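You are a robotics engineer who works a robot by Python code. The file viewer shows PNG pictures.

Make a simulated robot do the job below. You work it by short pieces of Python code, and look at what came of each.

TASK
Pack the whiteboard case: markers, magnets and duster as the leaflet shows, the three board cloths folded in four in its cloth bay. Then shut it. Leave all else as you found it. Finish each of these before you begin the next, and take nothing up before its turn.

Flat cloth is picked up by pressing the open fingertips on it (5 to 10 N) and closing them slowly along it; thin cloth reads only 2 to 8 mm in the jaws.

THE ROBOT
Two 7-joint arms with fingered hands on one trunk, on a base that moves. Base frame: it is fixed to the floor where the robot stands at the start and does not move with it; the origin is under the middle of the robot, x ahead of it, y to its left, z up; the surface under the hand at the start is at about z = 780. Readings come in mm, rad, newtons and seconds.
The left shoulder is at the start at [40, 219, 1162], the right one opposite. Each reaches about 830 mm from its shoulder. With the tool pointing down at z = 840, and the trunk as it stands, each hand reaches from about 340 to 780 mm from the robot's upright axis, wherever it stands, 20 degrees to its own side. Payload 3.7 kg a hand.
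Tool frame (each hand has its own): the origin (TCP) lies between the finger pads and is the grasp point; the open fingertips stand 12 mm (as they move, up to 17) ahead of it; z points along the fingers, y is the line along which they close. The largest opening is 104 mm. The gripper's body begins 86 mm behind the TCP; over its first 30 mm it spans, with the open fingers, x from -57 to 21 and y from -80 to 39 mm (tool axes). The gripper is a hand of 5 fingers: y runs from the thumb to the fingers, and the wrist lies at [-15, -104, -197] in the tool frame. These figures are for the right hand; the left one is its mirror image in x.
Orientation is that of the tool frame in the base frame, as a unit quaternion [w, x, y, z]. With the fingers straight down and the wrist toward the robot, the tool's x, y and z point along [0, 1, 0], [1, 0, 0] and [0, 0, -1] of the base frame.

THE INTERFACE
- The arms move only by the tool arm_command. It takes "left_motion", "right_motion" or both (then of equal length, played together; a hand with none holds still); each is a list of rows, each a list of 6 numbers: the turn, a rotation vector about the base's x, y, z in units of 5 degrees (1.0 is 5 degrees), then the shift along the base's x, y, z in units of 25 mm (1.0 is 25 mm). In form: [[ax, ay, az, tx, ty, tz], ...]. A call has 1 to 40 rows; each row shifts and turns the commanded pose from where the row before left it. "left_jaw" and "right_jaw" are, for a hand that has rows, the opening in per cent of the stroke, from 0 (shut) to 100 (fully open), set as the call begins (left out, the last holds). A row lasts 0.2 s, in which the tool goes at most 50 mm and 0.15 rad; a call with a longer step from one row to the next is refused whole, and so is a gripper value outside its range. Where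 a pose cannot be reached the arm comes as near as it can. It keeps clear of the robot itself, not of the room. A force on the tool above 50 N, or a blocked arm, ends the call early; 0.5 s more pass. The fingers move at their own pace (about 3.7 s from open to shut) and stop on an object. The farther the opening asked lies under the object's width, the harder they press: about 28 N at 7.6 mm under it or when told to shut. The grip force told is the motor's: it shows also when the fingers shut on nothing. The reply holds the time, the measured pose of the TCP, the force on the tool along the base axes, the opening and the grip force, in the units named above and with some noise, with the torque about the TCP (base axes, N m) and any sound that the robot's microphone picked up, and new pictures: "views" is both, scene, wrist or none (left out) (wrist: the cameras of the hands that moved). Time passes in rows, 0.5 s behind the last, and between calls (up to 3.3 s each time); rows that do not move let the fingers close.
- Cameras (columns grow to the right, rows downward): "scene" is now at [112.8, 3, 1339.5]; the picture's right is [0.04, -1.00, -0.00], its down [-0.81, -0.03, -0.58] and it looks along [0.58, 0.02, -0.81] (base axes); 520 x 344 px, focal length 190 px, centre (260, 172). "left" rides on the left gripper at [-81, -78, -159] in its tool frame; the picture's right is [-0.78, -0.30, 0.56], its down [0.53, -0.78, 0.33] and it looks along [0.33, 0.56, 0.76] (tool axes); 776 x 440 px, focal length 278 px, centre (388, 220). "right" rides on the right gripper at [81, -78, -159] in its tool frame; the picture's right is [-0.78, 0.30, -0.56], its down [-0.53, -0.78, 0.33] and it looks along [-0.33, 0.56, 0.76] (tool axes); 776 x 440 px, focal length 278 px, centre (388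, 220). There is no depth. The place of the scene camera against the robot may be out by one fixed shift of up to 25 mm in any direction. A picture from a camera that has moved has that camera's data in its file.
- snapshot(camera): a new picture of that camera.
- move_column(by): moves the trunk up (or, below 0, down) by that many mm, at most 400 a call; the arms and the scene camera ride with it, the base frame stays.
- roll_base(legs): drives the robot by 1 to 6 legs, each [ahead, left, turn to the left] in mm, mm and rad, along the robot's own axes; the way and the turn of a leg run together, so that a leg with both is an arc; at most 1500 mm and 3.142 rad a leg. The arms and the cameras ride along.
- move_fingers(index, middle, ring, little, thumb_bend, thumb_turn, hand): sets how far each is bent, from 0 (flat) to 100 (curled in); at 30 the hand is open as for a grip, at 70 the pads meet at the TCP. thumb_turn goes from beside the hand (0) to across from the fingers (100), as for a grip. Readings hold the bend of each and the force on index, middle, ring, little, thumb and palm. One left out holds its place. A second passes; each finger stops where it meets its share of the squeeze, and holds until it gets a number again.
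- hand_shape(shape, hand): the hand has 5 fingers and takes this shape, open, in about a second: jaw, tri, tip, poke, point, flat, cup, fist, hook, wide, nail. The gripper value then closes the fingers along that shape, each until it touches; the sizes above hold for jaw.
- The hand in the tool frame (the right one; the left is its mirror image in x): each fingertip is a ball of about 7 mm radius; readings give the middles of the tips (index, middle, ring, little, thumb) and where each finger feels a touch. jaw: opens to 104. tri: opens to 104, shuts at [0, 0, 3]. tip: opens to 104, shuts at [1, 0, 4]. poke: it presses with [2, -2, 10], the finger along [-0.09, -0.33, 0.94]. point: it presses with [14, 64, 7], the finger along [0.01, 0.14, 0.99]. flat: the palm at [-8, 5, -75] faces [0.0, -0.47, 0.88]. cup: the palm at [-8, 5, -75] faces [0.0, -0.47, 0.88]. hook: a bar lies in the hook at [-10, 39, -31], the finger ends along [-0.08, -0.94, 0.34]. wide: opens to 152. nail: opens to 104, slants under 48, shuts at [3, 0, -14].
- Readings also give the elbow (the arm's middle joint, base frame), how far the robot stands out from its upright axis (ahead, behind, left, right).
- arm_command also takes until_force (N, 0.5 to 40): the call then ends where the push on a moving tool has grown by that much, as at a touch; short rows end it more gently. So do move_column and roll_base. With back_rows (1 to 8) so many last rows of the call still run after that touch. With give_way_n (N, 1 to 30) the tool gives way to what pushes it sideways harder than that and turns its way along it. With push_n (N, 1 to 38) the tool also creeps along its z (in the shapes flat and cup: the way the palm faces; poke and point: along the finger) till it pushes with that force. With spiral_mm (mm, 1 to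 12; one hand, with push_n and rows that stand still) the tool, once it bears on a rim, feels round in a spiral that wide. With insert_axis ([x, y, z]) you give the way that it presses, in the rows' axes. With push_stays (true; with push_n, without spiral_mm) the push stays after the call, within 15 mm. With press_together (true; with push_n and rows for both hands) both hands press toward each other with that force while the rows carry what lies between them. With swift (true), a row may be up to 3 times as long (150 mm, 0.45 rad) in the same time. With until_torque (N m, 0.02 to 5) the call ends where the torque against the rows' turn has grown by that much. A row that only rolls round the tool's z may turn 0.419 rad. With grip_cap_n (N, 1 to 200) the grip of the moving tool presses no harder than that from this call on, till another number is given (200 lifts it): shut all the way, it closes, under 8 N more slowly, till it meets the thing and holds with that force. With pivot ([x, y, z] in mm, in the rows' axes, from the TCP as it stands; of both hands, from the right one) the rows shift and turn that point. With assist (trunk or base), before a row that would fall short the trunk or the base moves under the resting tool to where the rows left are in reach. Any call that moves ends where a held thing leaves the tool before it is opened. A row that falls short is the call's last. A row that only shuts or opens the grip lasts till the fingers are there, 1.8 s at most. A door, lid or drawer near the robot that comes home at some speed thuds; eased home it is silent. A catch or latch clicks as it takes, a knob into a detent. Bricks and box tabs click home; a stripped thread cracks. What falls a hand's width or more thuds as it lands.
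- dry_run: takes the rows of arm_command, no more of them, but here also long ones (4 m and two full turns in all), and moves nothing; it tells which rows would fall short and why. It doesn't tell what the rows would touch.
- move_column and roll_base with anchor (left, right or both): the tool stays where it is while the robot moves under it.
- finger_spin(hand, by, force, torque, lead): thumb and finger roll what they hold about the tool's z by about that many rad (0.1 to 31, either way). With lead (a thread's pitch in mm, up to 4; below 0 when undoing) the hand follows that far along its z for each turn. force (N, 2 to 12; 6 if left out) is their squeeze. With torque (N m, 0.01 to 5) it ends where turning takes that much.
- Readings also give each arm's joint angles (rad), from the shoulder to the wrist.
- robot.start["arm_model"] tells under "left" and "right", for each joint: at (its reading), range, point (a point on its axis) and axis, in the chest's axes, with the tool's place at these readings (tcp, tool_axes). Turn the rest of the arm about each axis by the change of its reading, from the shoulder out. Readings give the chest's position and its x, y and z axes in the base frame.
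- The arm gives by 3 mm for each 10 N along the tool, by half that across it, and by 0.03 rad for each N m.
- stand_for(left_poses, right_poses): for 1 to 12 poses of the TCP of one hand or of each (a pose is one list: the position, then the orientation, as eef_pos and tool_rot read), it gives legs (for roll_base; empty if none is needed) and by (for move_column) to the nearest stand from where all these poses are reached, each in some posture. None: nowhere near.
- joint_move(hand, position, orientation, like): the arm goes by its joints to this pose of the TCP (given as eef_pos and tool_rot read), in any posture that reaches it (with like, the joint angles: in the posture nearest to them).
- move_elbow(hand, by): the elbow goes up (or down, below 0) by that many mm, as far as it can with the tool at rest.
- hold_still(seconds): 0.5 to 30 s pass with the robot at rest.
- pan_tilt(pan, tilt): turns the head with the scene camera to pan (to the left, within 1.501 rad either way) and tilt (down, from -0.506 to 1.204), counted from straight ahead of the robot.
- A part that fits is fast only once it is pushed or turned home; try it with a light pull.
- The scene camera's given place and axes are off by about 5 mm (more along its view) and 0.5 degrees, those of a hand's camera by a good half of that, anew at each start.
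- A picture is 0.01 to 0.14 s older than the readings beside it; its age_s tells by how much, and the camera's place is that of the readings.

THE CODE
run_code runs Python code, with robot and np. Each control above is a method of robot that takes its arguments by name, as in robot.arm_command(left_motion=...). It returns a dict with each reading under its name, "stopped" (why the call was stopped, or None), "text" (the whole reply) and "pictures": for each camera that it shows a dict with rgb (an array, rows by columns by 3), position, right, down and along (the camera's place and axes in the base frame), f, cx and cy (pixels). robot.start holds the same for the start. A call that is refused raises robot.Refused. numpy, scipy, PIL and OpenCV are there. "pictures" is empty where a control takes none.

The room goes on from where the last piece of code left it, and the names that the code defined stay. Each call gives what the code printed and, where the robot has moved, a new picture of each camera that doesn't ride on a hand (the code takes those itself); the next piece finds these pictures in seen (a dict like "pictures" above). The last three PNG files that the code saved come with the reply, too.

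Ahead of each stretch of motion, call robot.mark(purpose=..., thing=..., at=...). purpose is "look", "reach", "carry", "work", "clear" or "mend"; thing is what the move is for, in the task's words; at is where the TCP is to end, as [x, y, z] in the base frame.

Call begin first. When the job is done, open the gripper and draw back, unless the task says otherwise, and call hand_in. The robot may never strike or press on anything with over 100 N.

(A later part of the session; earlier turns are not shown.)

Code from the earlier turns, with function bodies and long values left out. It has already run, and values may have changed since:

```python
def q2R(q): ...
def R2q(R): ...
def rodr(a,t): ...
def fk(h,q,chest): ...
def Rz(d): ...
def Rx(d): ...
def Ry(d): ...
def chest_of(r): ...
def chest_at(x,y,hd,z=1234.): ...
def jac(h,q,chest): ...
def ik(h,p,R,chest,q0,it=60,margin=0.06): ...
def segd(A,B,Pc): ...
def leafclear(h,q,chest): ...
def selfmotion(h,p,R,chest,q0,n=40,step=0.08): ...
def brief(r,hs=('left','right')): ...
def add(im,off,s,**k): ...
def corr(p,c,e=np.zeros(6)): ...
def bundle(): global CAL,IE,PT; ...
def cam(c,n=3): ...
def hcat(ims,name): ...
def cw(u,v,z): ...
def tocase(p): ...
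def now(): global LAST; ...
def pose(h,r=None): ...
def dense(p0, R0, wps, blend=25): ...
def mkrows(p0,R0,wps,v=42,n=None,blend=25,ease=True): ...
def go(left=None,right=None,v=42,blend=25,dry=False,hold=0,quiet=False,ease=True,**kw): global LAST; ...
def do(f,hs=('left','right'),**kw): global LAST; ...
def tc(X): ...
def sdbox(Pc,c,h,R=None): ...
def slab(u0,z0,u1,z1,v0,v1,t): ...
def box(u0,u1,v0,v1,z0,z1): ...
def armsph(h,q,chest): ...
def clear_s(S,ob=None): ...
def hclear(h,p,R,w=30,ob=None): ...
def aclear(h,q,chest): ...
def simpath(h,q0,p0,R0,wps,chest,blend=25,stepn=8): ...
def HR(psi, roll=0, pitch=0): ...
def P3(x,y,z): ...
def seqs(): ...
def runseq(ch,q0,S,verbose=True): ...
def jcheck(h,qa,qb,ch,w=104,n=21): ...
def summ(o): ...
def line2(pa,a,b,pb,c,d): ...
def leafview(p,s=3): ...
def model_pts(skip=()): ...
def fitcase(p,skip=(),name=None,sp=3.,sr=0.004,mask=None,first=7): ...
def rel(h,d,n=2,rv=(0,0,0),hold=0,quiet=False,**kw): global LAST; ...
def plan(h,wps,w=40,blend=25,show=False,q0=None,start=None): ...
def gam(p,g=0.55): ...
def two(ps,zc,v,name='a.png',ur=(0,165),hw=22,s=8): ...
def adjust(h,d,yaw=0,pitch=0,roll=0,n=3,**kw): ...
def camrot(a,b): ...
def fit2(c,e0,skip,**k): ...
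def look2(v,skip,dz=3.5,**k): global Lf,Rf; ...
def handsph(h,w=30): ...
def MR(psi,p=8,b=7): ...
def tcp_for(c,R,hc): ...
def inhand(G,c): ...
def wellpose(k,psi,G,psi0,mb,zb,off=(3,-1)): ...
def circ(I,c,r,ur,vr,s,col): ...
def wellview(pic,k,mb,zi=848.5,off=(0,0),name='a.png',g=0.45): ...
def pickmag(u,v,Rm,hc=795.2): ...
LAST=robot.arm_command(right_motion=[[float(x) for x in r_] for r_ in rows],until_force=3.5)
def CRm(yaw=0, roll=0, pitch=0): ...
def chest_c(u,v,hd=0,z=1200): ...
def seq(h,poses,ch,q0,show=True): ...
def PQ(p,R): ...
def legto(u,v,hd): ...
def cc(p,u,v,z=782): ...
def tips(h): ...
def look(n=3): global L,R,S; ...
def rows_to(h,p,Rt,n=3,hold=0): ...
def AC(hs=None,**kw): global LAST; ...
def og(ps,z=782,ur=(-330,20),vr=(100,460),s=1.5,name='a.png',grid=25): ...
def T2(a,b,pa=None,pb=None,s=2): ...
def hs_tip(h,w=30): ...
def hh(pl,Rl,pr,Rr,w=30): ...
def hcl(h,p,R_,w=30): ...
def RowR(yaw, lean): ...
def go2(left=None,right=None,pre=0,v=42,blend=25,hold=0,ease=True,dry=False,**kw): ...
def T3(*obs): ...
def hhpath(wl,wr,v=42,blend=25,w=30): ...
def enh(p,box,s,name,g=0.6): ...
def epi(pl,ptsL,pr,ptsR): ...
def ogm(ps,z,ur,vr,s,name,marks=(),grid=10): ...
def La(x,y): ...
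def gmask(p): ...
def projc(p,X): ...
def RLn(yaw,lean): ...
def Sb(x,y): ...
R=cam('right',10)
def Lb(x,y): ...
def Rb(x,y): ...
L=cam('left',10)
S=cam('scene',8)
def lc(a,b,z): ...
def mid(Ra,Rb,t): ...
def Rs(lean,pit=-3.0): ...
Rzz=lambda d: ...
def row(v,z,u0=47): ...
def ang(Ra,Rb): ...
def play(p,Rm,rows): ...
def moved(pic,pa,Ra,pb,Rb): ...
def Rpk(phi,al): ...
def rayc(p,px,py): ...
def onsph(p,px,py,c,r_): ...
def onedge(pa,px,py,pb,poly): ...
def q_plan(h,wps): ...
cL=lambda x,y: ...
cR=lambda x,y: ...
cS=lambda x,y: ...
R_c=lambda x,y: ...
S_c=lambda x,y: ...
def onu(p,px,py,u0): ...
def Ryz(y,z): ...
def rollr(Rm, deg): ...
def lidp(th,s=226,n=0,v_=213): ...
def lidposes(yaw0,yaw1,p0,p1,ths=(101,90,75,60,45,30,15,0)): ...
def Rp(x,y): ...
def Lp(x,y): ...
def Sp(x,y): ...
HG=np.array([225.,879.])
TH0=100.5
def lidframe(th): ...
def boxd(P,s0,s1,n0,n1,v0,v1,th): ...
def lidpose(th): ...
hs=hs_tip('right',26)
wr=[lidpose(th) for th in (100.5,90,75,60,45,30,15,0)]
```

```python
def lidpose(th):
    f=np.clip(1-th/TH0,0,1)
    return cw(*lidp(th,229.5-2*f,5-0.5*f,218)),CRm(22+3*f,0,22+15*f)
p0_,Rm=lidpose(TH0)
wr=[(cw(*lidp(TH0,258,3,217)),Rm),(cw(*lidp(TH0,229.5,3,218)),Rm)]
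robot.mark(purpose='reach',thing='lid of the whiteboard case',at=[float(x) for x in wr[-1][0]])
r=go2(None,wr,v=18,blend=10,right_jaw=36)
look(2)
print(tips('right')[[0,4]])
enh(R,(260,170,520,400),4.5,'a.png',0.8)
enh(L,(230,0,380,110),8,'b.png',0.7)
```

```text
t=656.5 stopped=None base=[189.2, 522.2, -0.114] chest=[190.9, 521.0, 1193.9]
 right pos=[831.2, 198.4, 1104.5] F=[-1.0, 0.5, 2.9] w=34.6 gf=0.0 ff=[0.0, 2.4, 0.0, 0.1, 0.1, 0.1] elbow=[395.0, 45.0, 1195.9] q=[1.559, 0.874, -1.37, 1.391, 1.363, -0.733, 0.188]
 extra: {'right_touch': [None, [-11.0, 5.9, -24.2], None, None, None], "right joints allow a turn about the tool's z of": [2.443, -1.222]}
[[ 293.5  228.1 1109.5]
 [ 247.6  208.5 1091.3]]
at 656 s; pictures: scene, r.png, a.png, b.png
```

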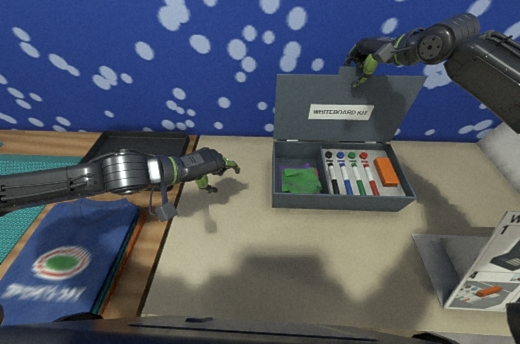

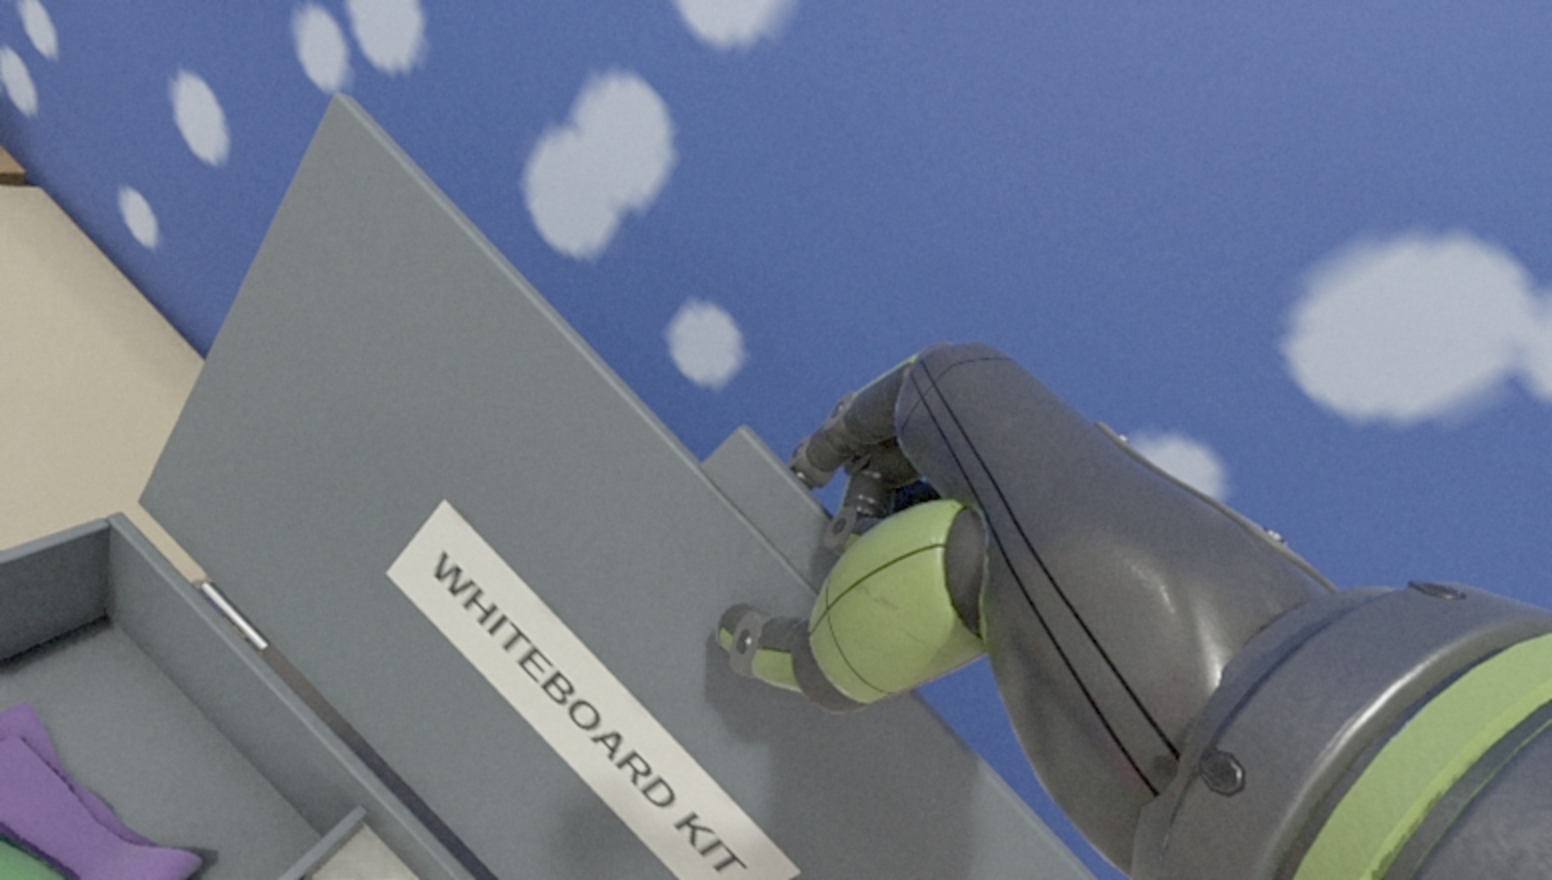

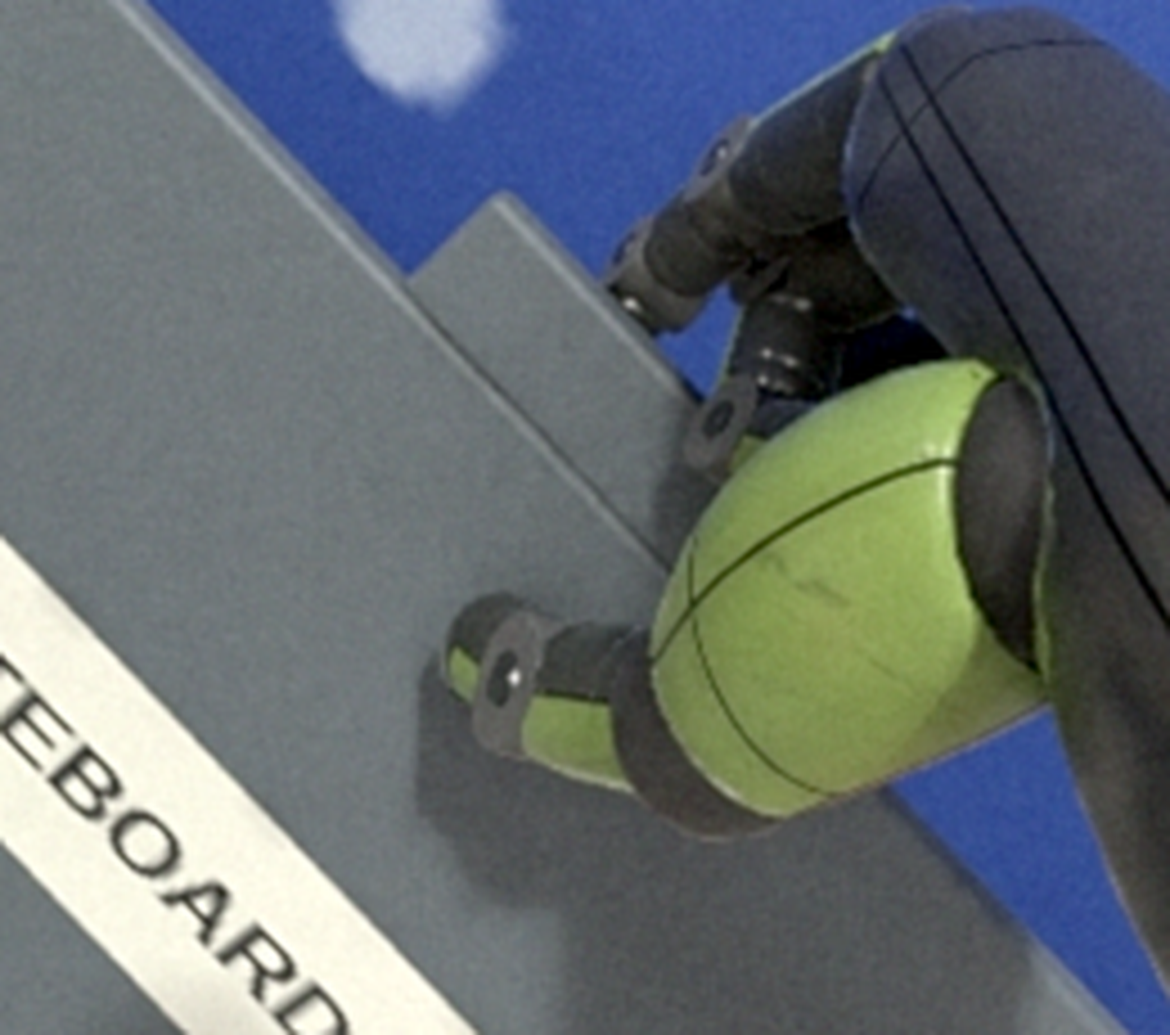

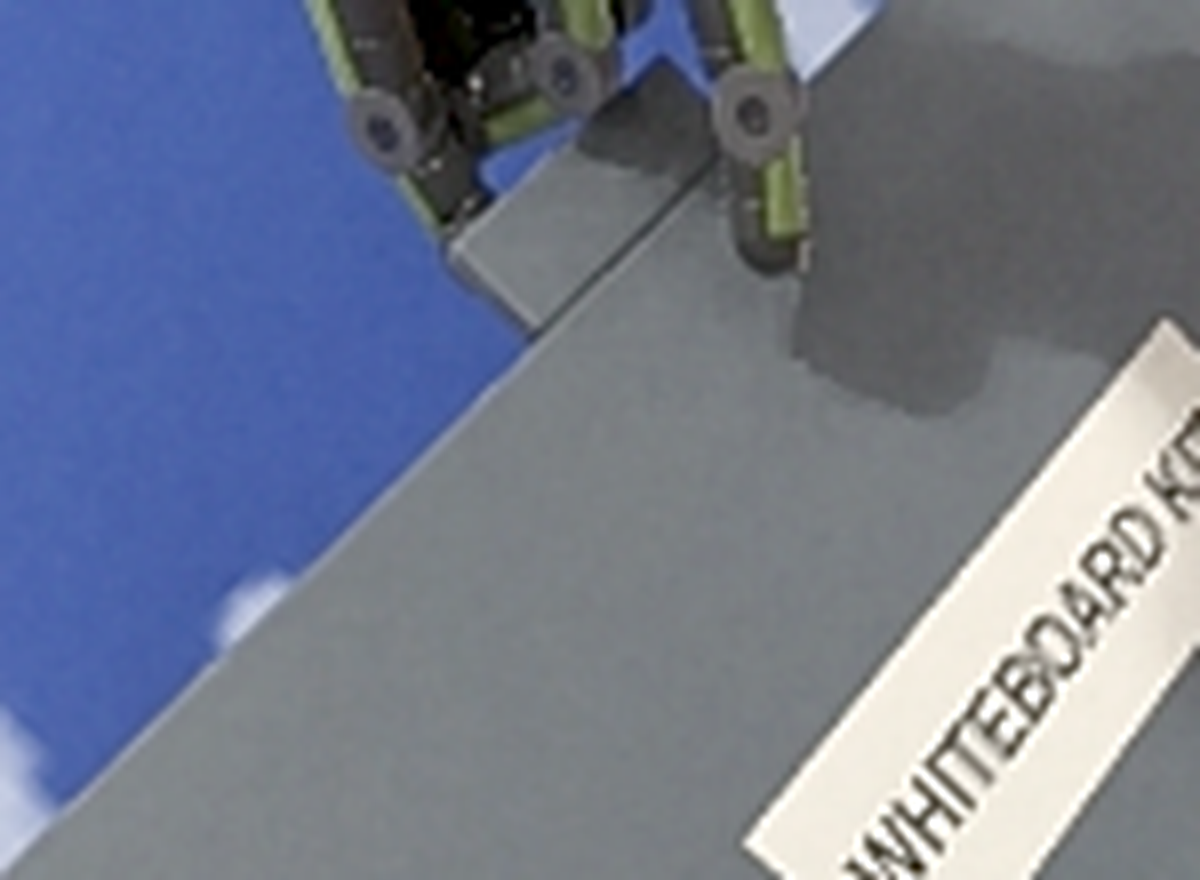

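```python
def lidpose(th):
    f=np.clip(1-th/TH0,0,1)
    return cw(*lidp(th,233.5-6*f,4.5,218)),CRm(22+3*f,0,22+15*f)
wr=[lidpose(th) for th in (98,93,88,83)]
robot.mark(purpose='work',thing='lid of the whiteboard case',at=[float(x) for x in lidpose(0)[0]])
r=go2(None,wr,v=14,blend=8,right_jaw=31,until_force=10)
look(2)
print(tips('right')[[0,4]])
enh(R,(260,170,520,400),4.5,'a.png',0.8)
enh(L,(210,0,580,260),3.4,'b.png',0.7)
```

```text
t=659.9 stopped=None base=[189.1, 522.2, -0.114] chest=[190.9, 520.6, 1194.8]
 right pos=[763.7, 205.4, 1109.9] F=[-1.1, 0.7, 0.9] w=32.2 gf=0.1 ff=[0.0, 0.1, 0.1, 0.0, 0.2, 0.1] elbow=[337.9, 10.8, 1195.1] q=[1.543, 1.082, -1.368, 1.738, 1.23, -0.719, 0.403]
 extra: {'right_touch': [None, None, None, None, [-3.0, -17.3, 4.2]], "right joints allow a turn about the tool's z of": [2.967, -2.793]}
[[ 222.6  226.2 1116.5]
 [ 182.4  209.6 1096.9]]
at 660 s; pictures: scene, r.png, a.png, b.png
```

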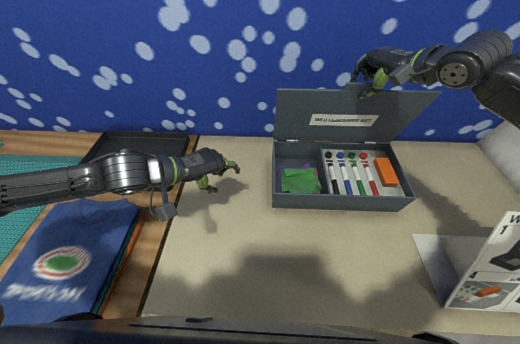

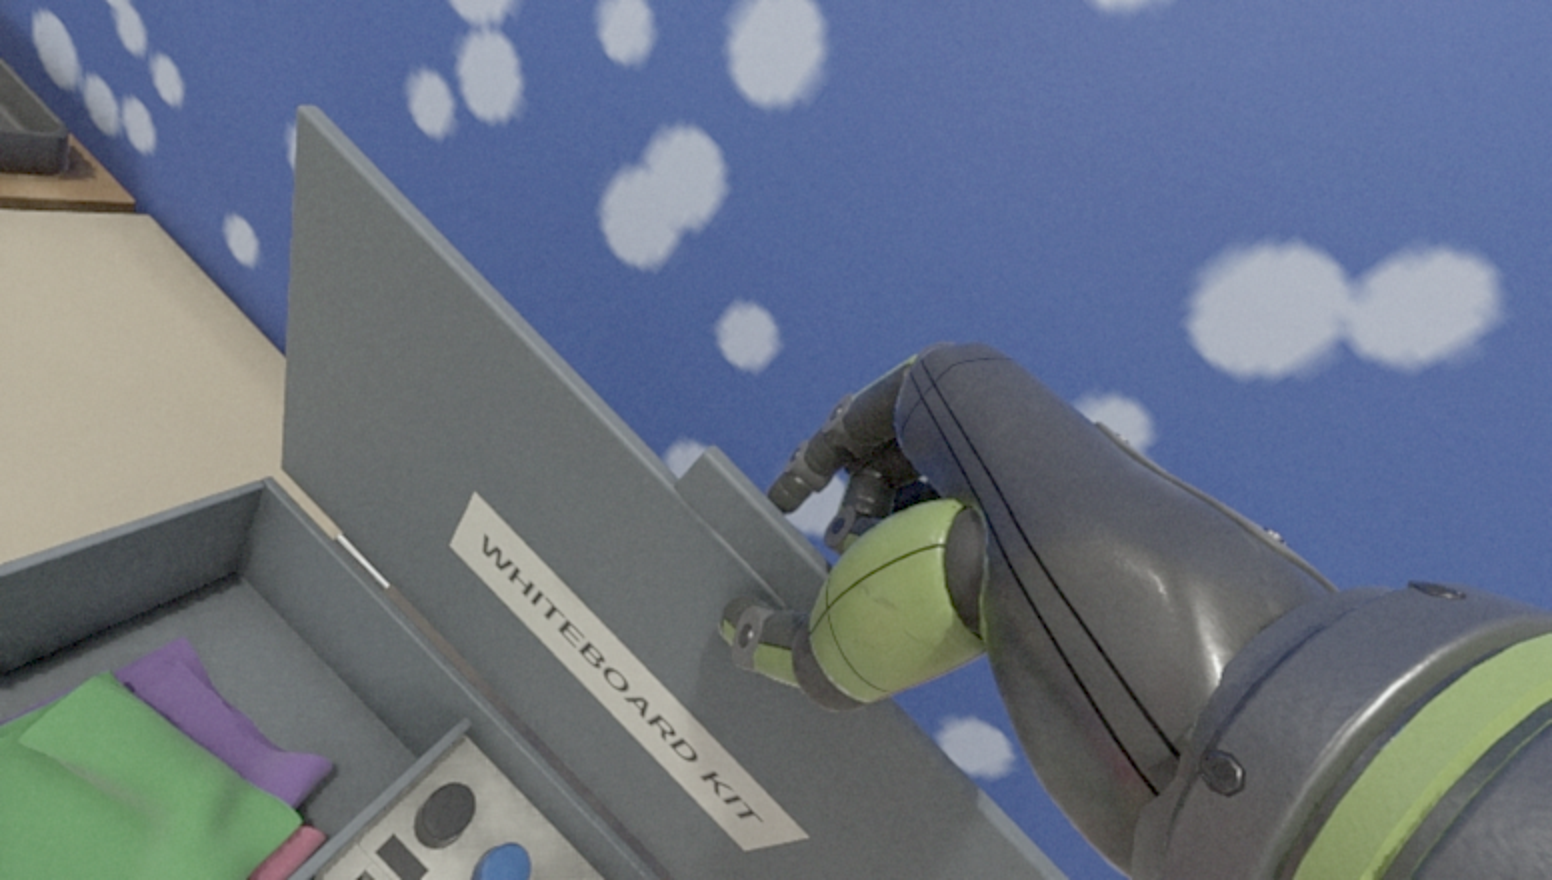

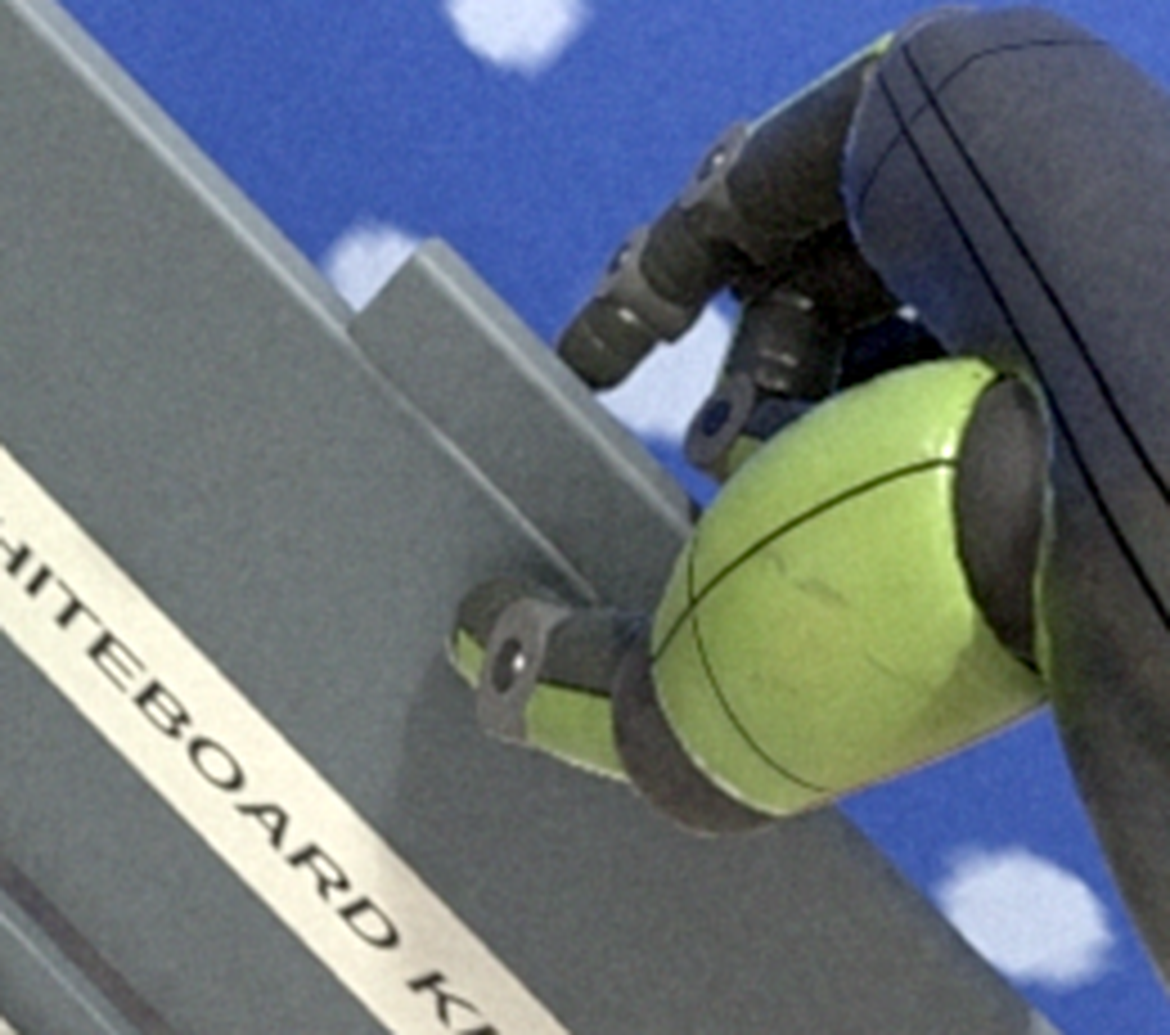

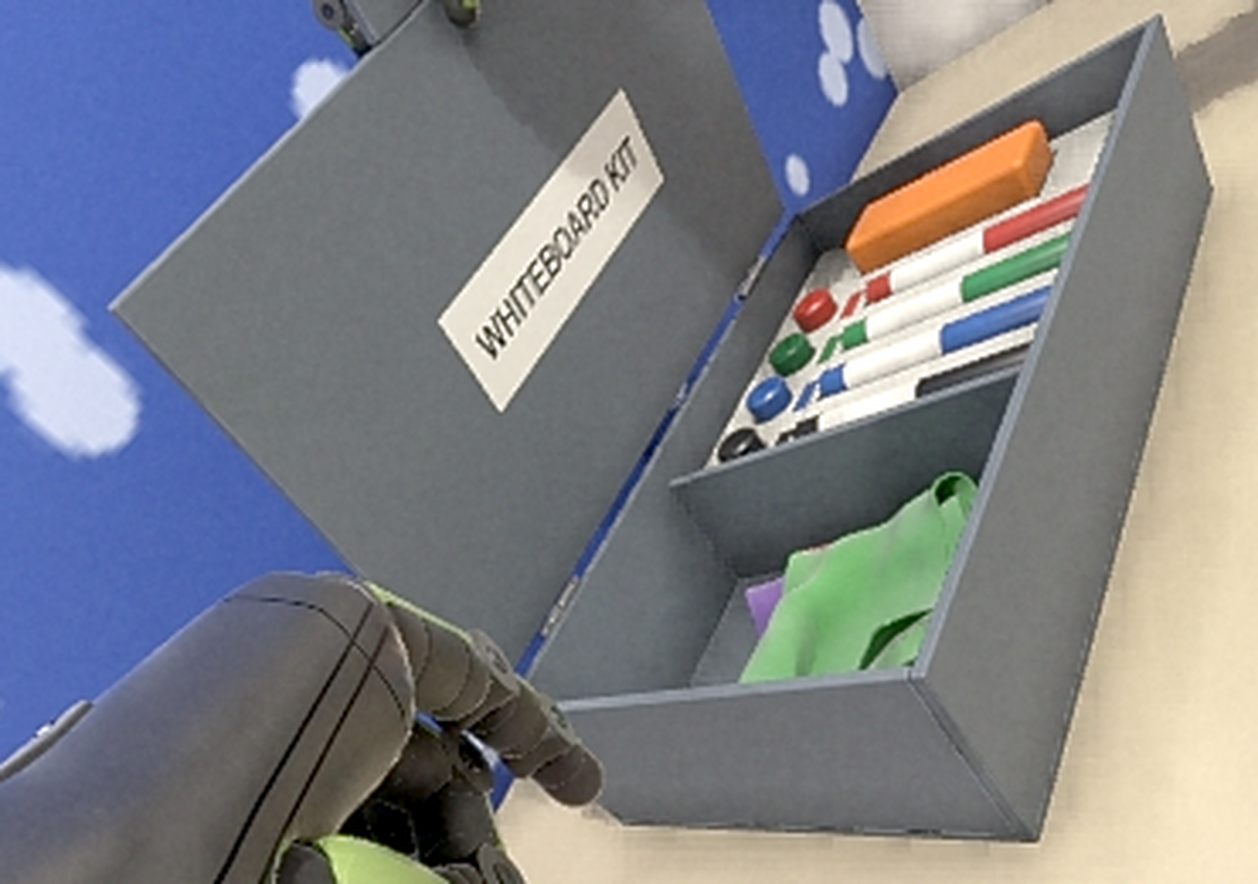

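```python
def lidpose(th):
    f=np.clip(1-th/TH0,0,1)
    return cw(*lidp(th,233.5-8*f,4.5,218)),CRm(22+3*f,0,22+15*f)
wr=[lidpose(th) for th in (75,67,59,51,43,35,27,19,10)]
plan('right',wr+[lidpose(0)],w=31)
print(go2(None,wr+[lidpose(0)],v=20,blend=8,dry=True))
```

```text
right fail 0 arm (59.4, 'leaf', 15) hand (7.4, 'front', 13) @32/34 lim 0.16 j4 jump 0.13 min|q6| 0.40 q [0.82, 1.44, -1.68, 2.19, -1.12, -0.57, 2.26] elbow [ 209.  -16. 1153.]
18 every row is in reach
right fingertips at the last pose, as now bent (base frame): [[582.0, 235.0, 894.0], [536.0, 209.0, 918.0], [533.0, 192.0, 924.0], [533.0, 180.0, 928.0], [546.0, 222.0, 866.0]]
None
at 660 s; pictures: scene
```

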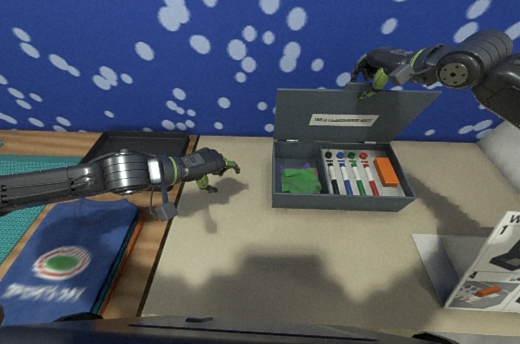

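```python
r=go2(None,wr,v=20,blend=8)
look(3)
print(tips('right')[[0,4]],tc(pose('right')[0]))
enh(R,(230,170,520,420),4,'a.png',0.8)
enh(L,(400,0,580,260),4.4,'b.png',0.7)
enh(S,(300,150,420,250),10,'c.png',0.7)
```

```text
t=663.5 stopped=None base=[189.2, 522.2, -0.114] chest=[189.8, 520.4, 1194.7]
 right pos=[566.2, 228.4, 921.5] F=[-1.6, 0.7, -0.7] w=32.9 gf=0.1 ff=[0.0, 0.0, 0.0, 0.0, 1.6, 0.0] elbow=[194.0, -17.9, 1171.9] q=[0.833, 1.524, -1.564, 2.297, -0.859, -0.487, 2.066]
 extra: {'right_touch': [None, None, None, None, [-0.7, -25.1, -13.1]], "right joints allow a turn about the tool's z of": [2.094, -0.349]}
[[ 22.  226.8 932.2]
 [-14.3 210.4 904.1]] [  2.5 218.1 921.5]
at 664 s; pictures: scene, a.png, b.png, c.png
```

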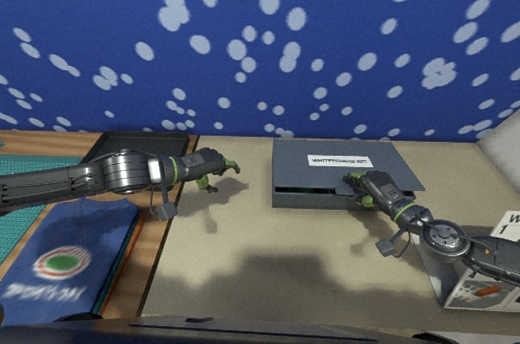

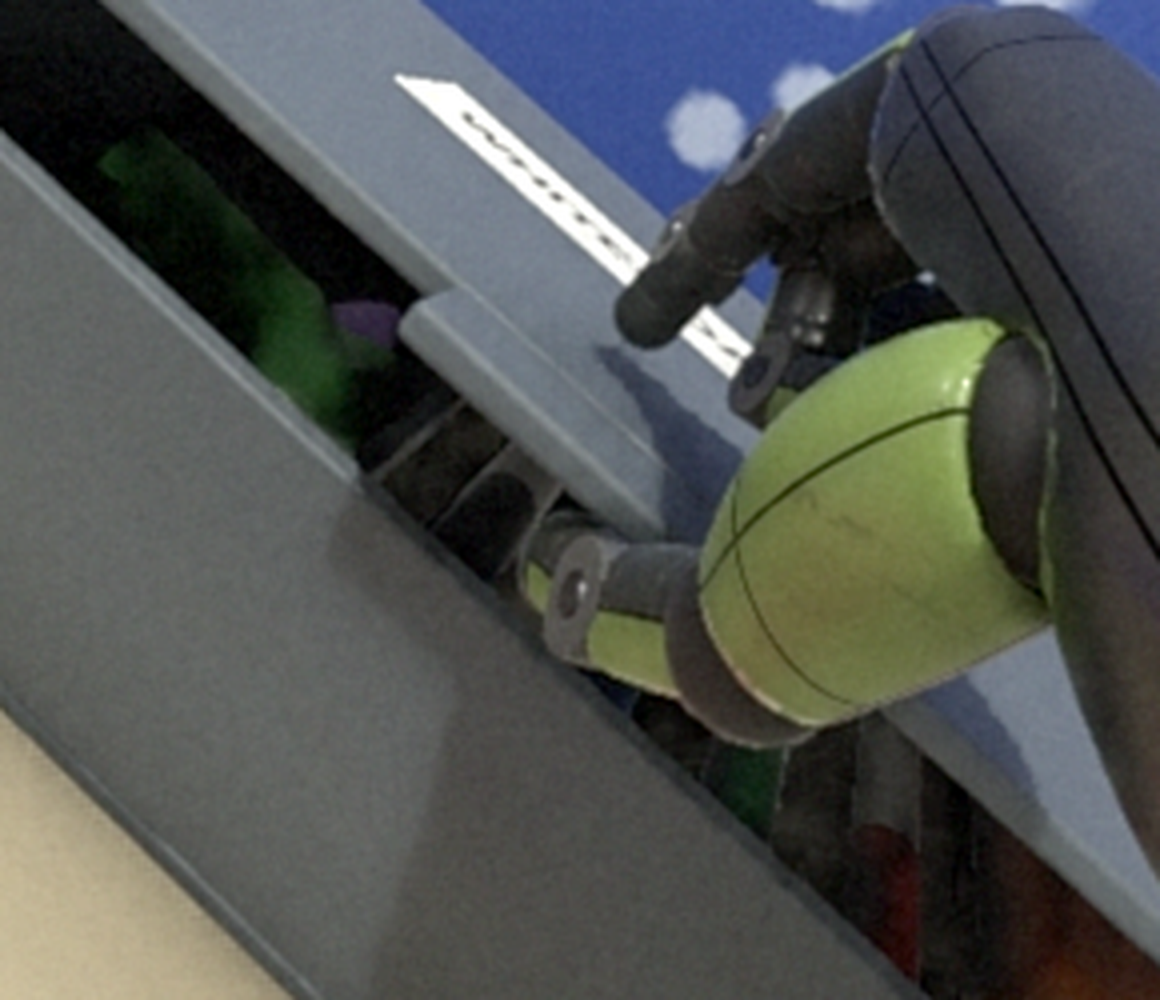

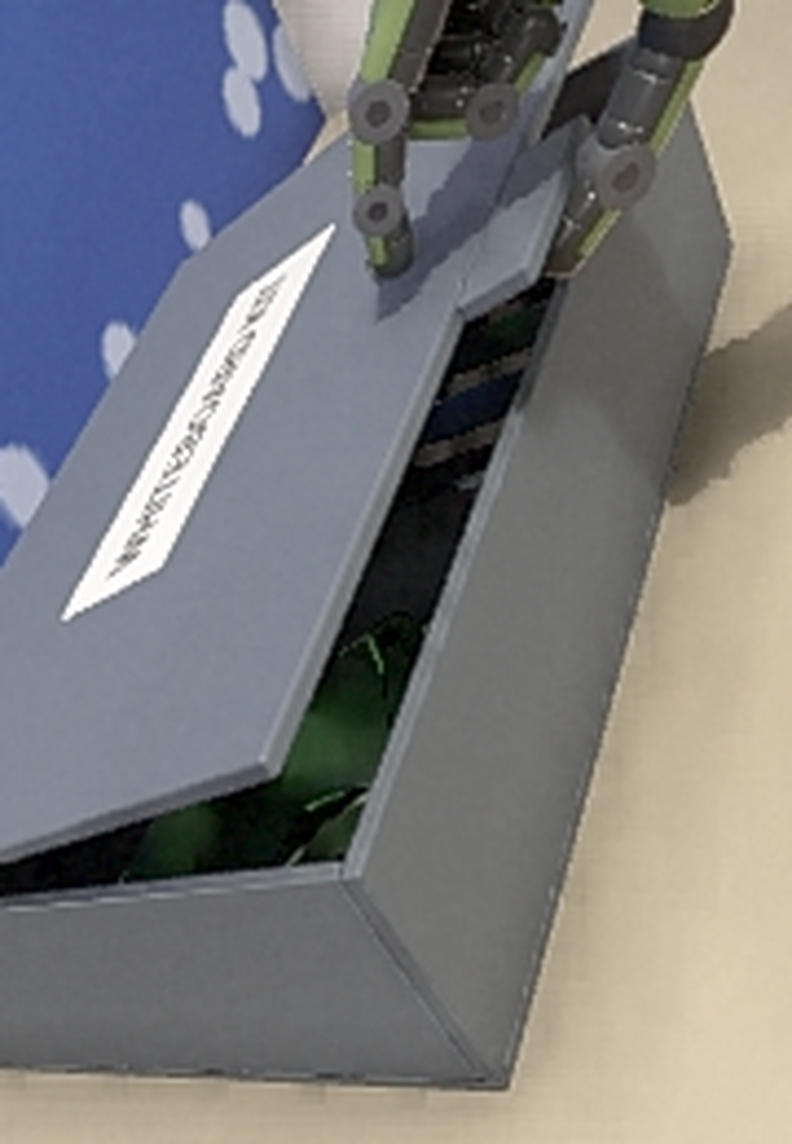

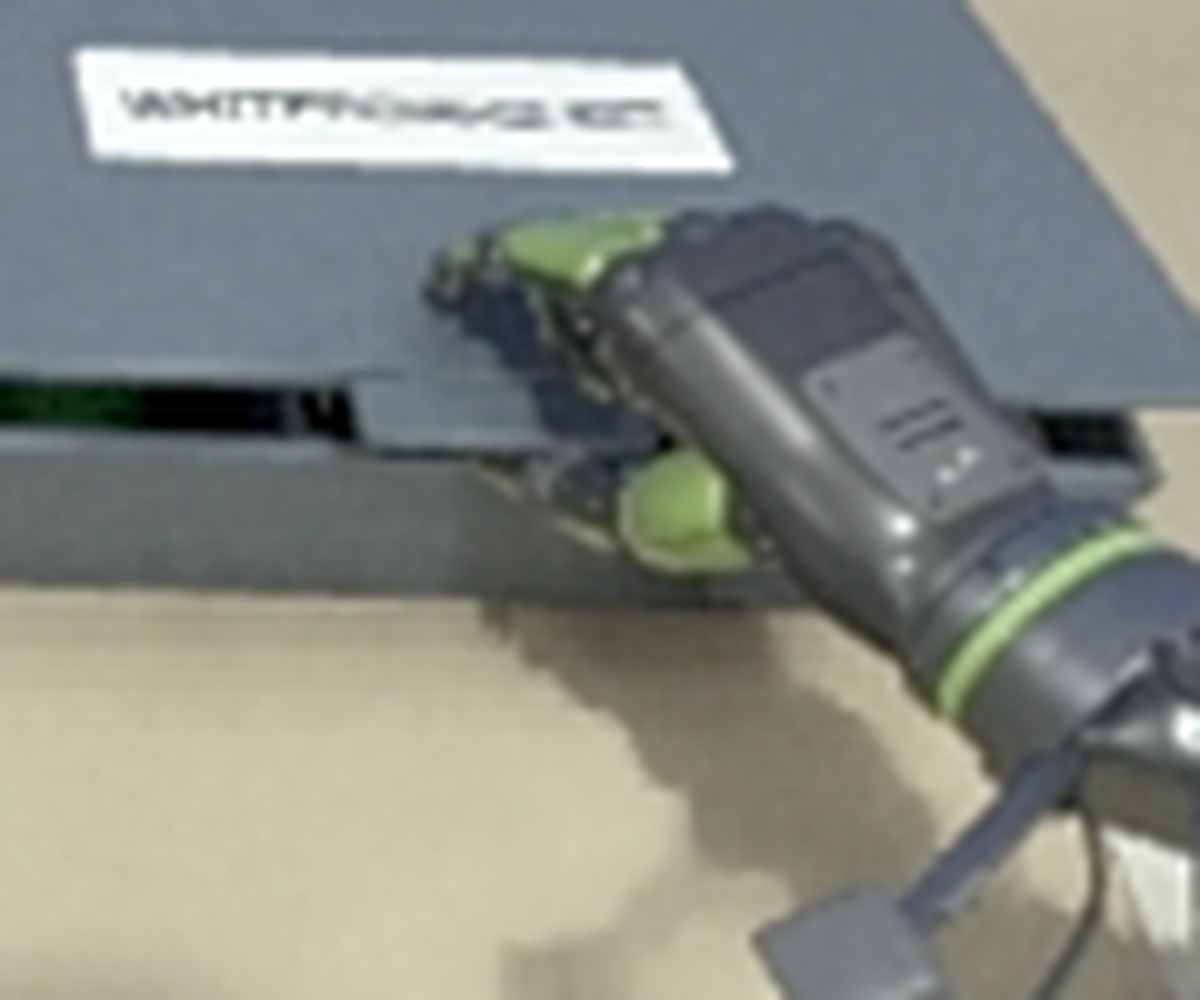

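```python
pr,Rr=pose('right')
X=tc(pr+Rr@np.array([-0.7,-25.1,-13.1])); print('touch',X, np.hypot(X[0]-HG[0],X[2]-HG[1]), np.degrees(np.arctan2(X[2]-HG[1],HG[0]-X[0])))
def Rp(x,y): return (R,230+x/4,170+y/4)
def Lp(x,y): return (L,400+x/4.4,y/4.4)
print('tab lower left',T3(Rp(400,340),Lp(527,285)))
print('tab root top left',T3(Rp(460,287),Lp(460,300)))
print('index tip',T3(Rp(645,318),Lp(390,258)))
print('rim by R at z878',[np.round(cc(*Rp(x,y),878),1).tolist() for x,y in ((0,152),(200,345),(355,490))])
print('rim by L at z878',[np.round(cc(*Lp(x,y),878),1).tolist() for x,y in ((360,878),(520,410))])
print(np.round(tc(np.array(R['position']))))
```

```text
touch [-22.7 205.8 917.6] 250.69136927523957 8.86859852273291
tab lower left (array([-19.4, 253.9, 913.9]), [0.7, 0.7])
tab root top left (array([ -2. , 254.6, 918.6]), [0.2, 0.2])
index tip (array([ 23.1, 227.3, 927.6]), [0.3, 0.3])
rim by R at z878 [[-7.4, 335.2, 878.0], [-8.0, 283.3, 878.0], [-7.5, 245.2, 878.0]]
rim by L at z878 [[-5.9, 434.8, 878.0], [-3.7, 252.1, 878.0]]
[-174.  229. 1004.]
at 664 s; pictures: none, as the robot has not moved
```

```python
Re=CRm(25,0,37)
wr=[(cw(-1,218,903),mid(Rr,Re,0.5)),(cw(-2,218,886),Re),(cw(-2.5,218,866),Re)]
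r=go2(None,wr,v=5,blend=4,until_force=7)
print(LAST.get('text','')[-600:] if isinstance(LAST,dict) else '')
look(3)
print(tips('right')[[0,4]],tc(pose('right')[0]))
enh(R,(100,60,520,420),3,'a.png',0.8)
enh(L,(370,0,580,260),4.4,'b.png',0.7)
enh(S,(260,130,430,230),8,'c.png',0.7)
```

```text
t=666.1 stopped=stopped in row 11 (right hand): the force on the tool changed by as much as was asked; the commanded pose now lies on the row's line, as far along as the tool got base=[189.2, 522.2, -0.114] chest=[189.9, 520.6, 1194.7]
 right pos=[562.7, 228.6, 885.4] F=[-1.7, 0.8, 2.0] w=34.6 gf=0.2 ff=[1.0, 0.0, 0.1, 0.0, 0.0, 0.1] elbow=[205.9, -16.0, 1153.0] q=[0.733, 1.454, -1.593, 2.204, -1.131, -0.572, 2.25]
 extra: {'right_touch': [[-0.1, 19.4, 8.2], None, None, None, None], "right joints allow a turn about the tool's z of": [2.443, -0.349], 'stopped in row 11 (right hand)': "the force on the tool changed by as much as was asked; the commanded pose now lies on the row's line, as far along as the tool got"}
733, 1.454, -1.593, 2.204, -1.131, -0.572, 2.25]
right_elbow: [205.9, -16.0, 1153.0]
right joints allow a turn about the tool's z of: [2.443, -0.349]
trunk travel left (down, up): [-432.0, 39.0]
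robot x, y, heading: [189.2, 522.2, -0.114]
stands out: [440.0, 320.0, 570.0, 600.0]
chest position: [189.9, 520.6, 1194.7]
chest axes: [[0.9935, -0.1137, -0.001], [0.1137, 0.9935, 0.0003], [0.001, -0.0004, 1.0]]
head pan, tilt: [0.04, 0.946]
stopped in row 11 (right hand): the force on the tool changed by as much as was asked; the commanded pose now lies on the row's line, as far along as the tool got
[[ 16.5 227.2 897.4]
 [-16.7 210.3 868.6]] [ -1.  217.9 885.4]
at 666 s; pictures: scene, a.png, b.png, c.png
```

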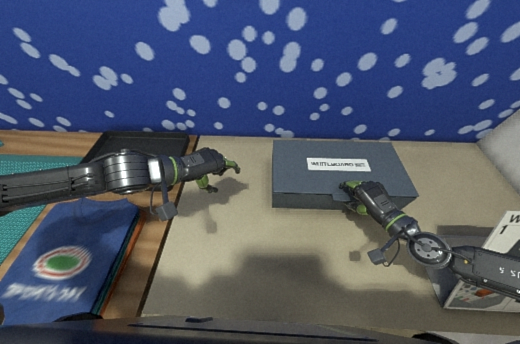

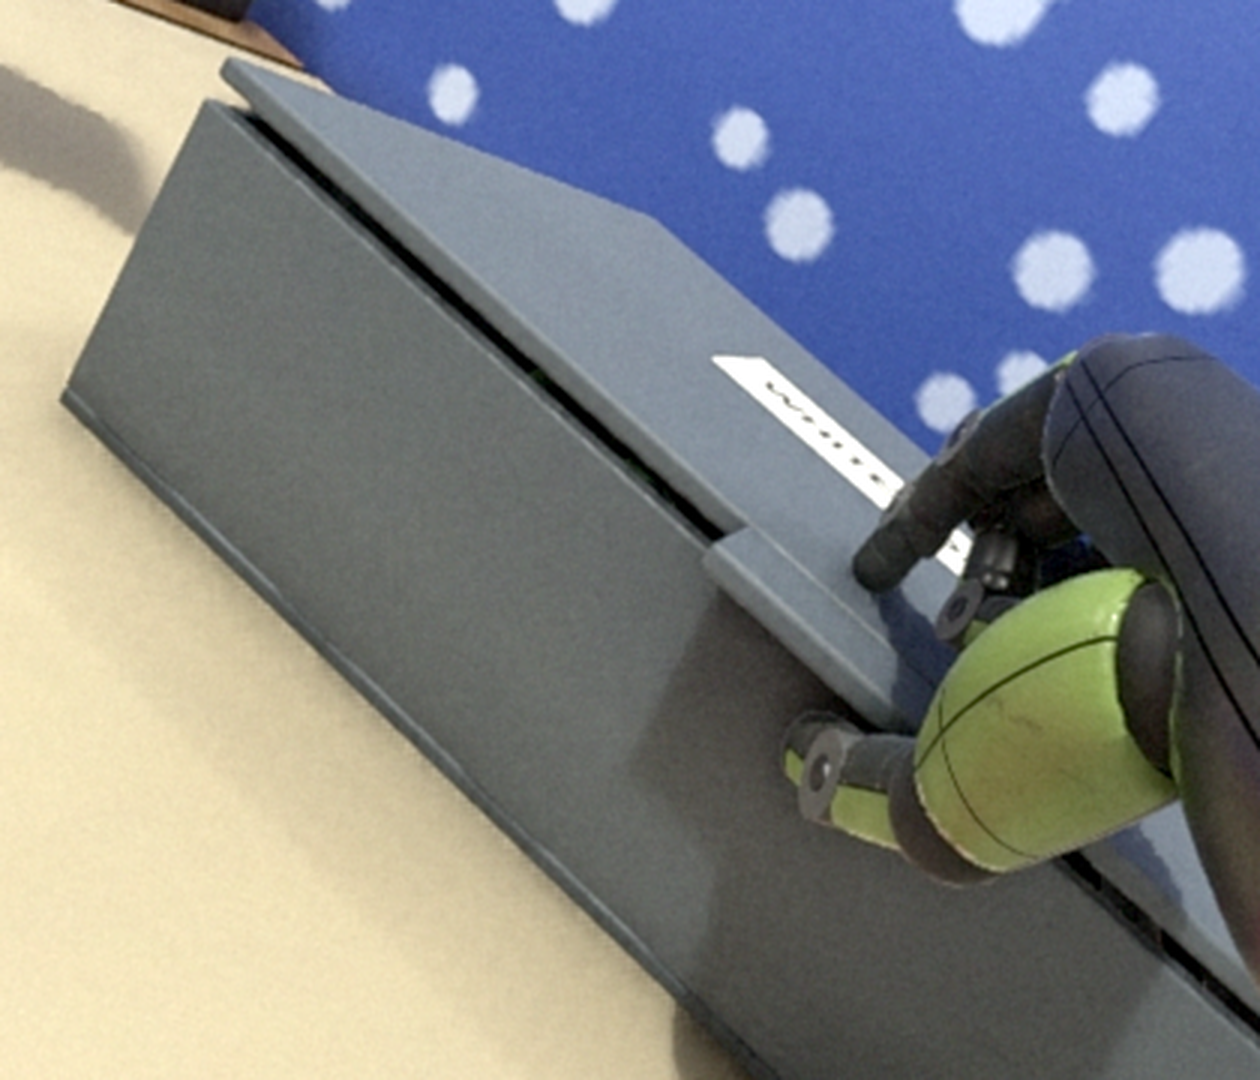

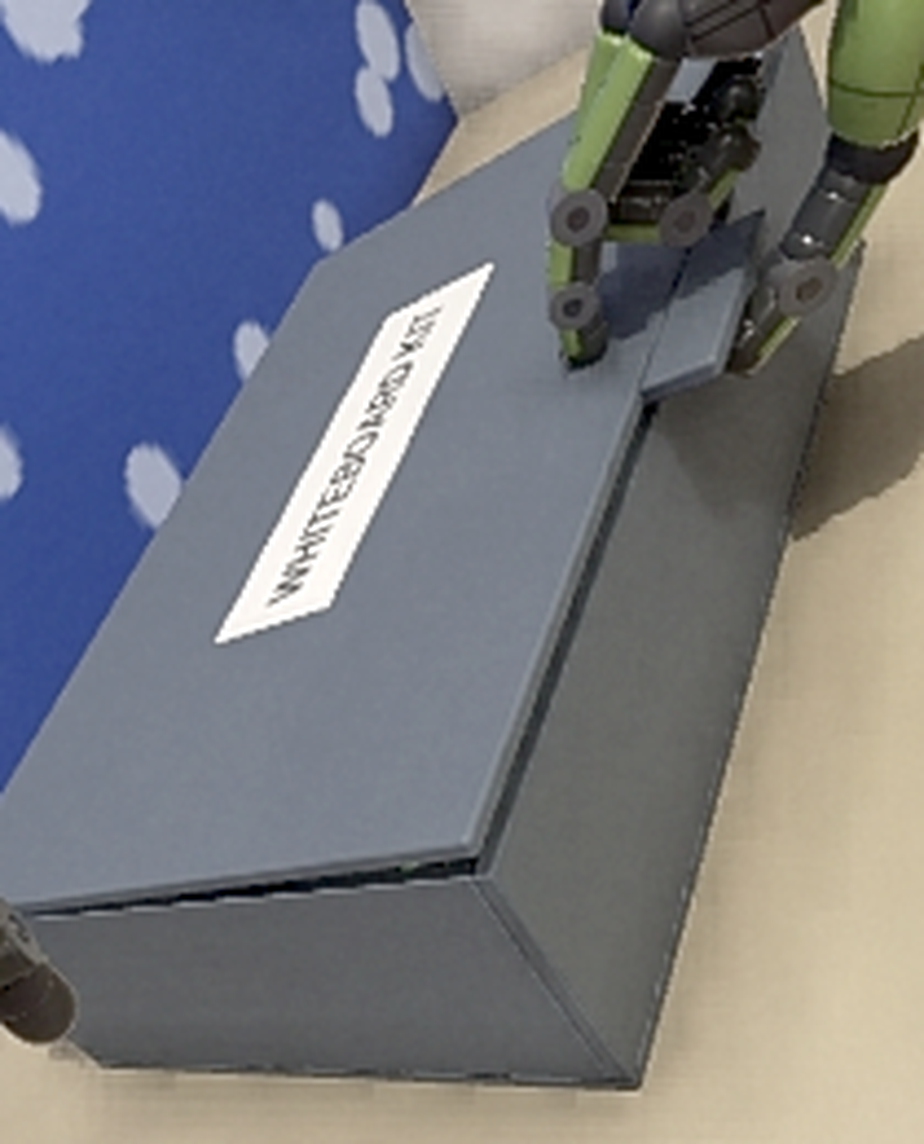

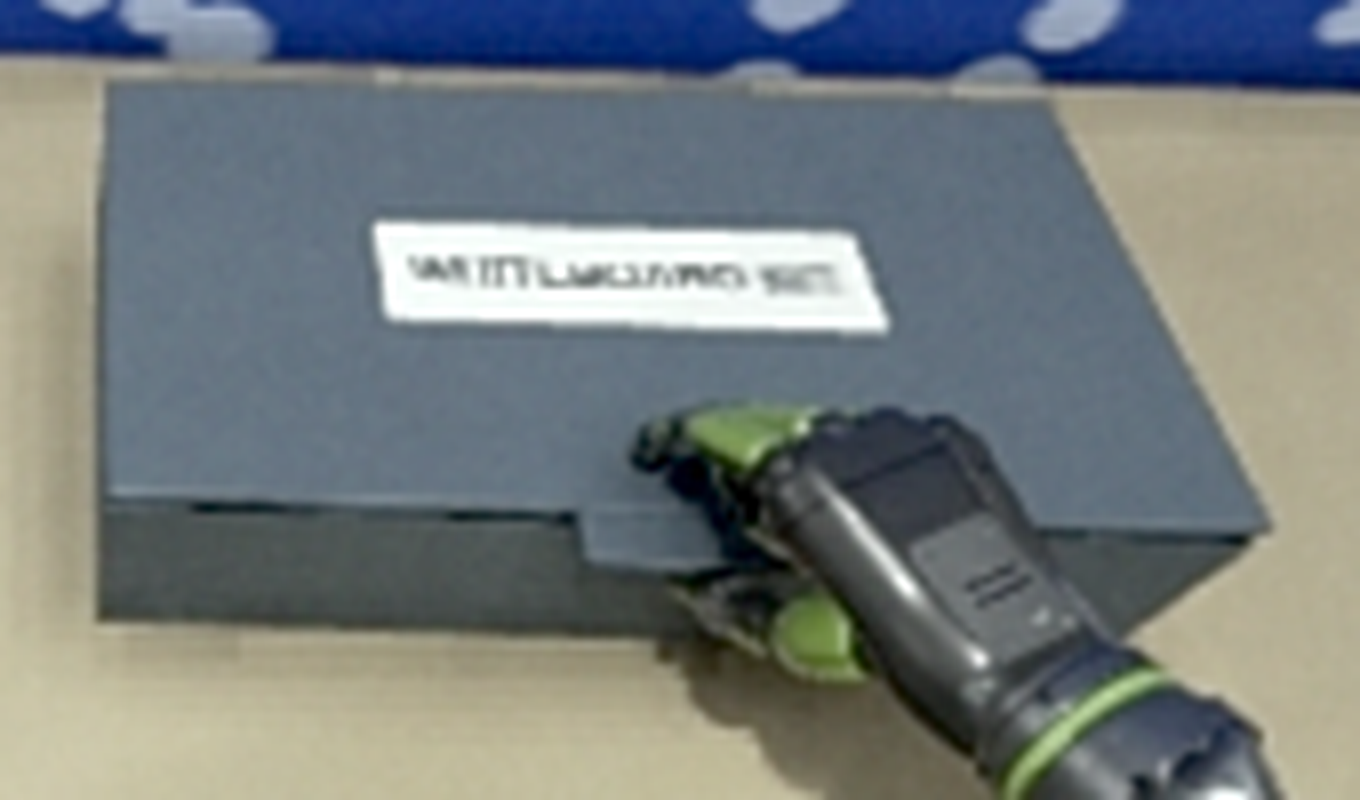

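```python
def Sp(x,y): return (S,260+x/8,120+y/8)
def Lp(x,y): return (L,210+x/3.4,y/3.4)
print('duster near right top',T3(Sp(1112,503),Lp(1043,122)))
print('duster near left top',T3(Sp(998,497),Lp(1030,165)))
print('duster far left top',T3(Sp(932,299),Lp(848,245)))
print('rim front right',T3(Sp(1253,625),Lp(1160,15)))
print('green loop',T3(Sp(490,530),Lp(955,472)))
```

```text
duster near right top (array([ 55.4,  25.2, 862.1]), [0.8, 0.8])
duster near left top (array([ 53.4,  71.5, 863.4]), [2.8, 2.8])
duster far left top (array([162.6,  64.4, 863.8]), [0.6, 0.6])
rim front right (array([ -4. ,   3.1, 874.2]), [0.8, 0.8])
green loop (array([ 54.5, 266.4, 827.9]), [1.3, 1.3])
at 666 s; pictures: none, as the robot has not moved
```

```python
pr,Rr=pose('right')
wr=[(cw(-2.5,218,864),Re)]
r=go2(None,wr,v=3,blend=4,until_force=30)
t=LAST['text']; print([l for l in t.split('\n') if any(k in l.lower() for k in ('sound','click','thud','hear'))])
look(3)
print(tips('right')[[0,4]],tc(pose('right')[0]))
enh(R,(100,40,520,420),3,'a.png',0.8)
enh(L,(370,0,580,260),4.4,'b.png',0.7)
enh(S,(260,130,430,230),8,'c.png',0.7)
```

```text
t=668.5 stopped=None base=[189.1, 522.2, -0.114] chest=[186.9, 521.5, 1195.0]
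 right pos=[559.2, 228.8, 876.8] F=[-6.2, -1.8, 21.4] w=36.0 gf=0.1 ff=[20.7, 0.0, 0.0, 0.0, 0.0, 0.0] elbow=[209.1, -14.9, 1145.9] q=[0.698, 1.431, -1.597, 2.169, -1.216, -0.606, 2.32]
 extra: {'right_touch': [[1.1, 27.9, 11.3], None, None, None, None], "right joints allow a turn about the tool's z of": [2.443, -0.349], 'heard': 'click'}
['heard: click']
[[ 17.  227.  890.6]
 [-19.9 210.3 859.6]] [ -4.5 217.7 876.8]
at 668 s; pictures: scene, a.png, b.png, c.png
```

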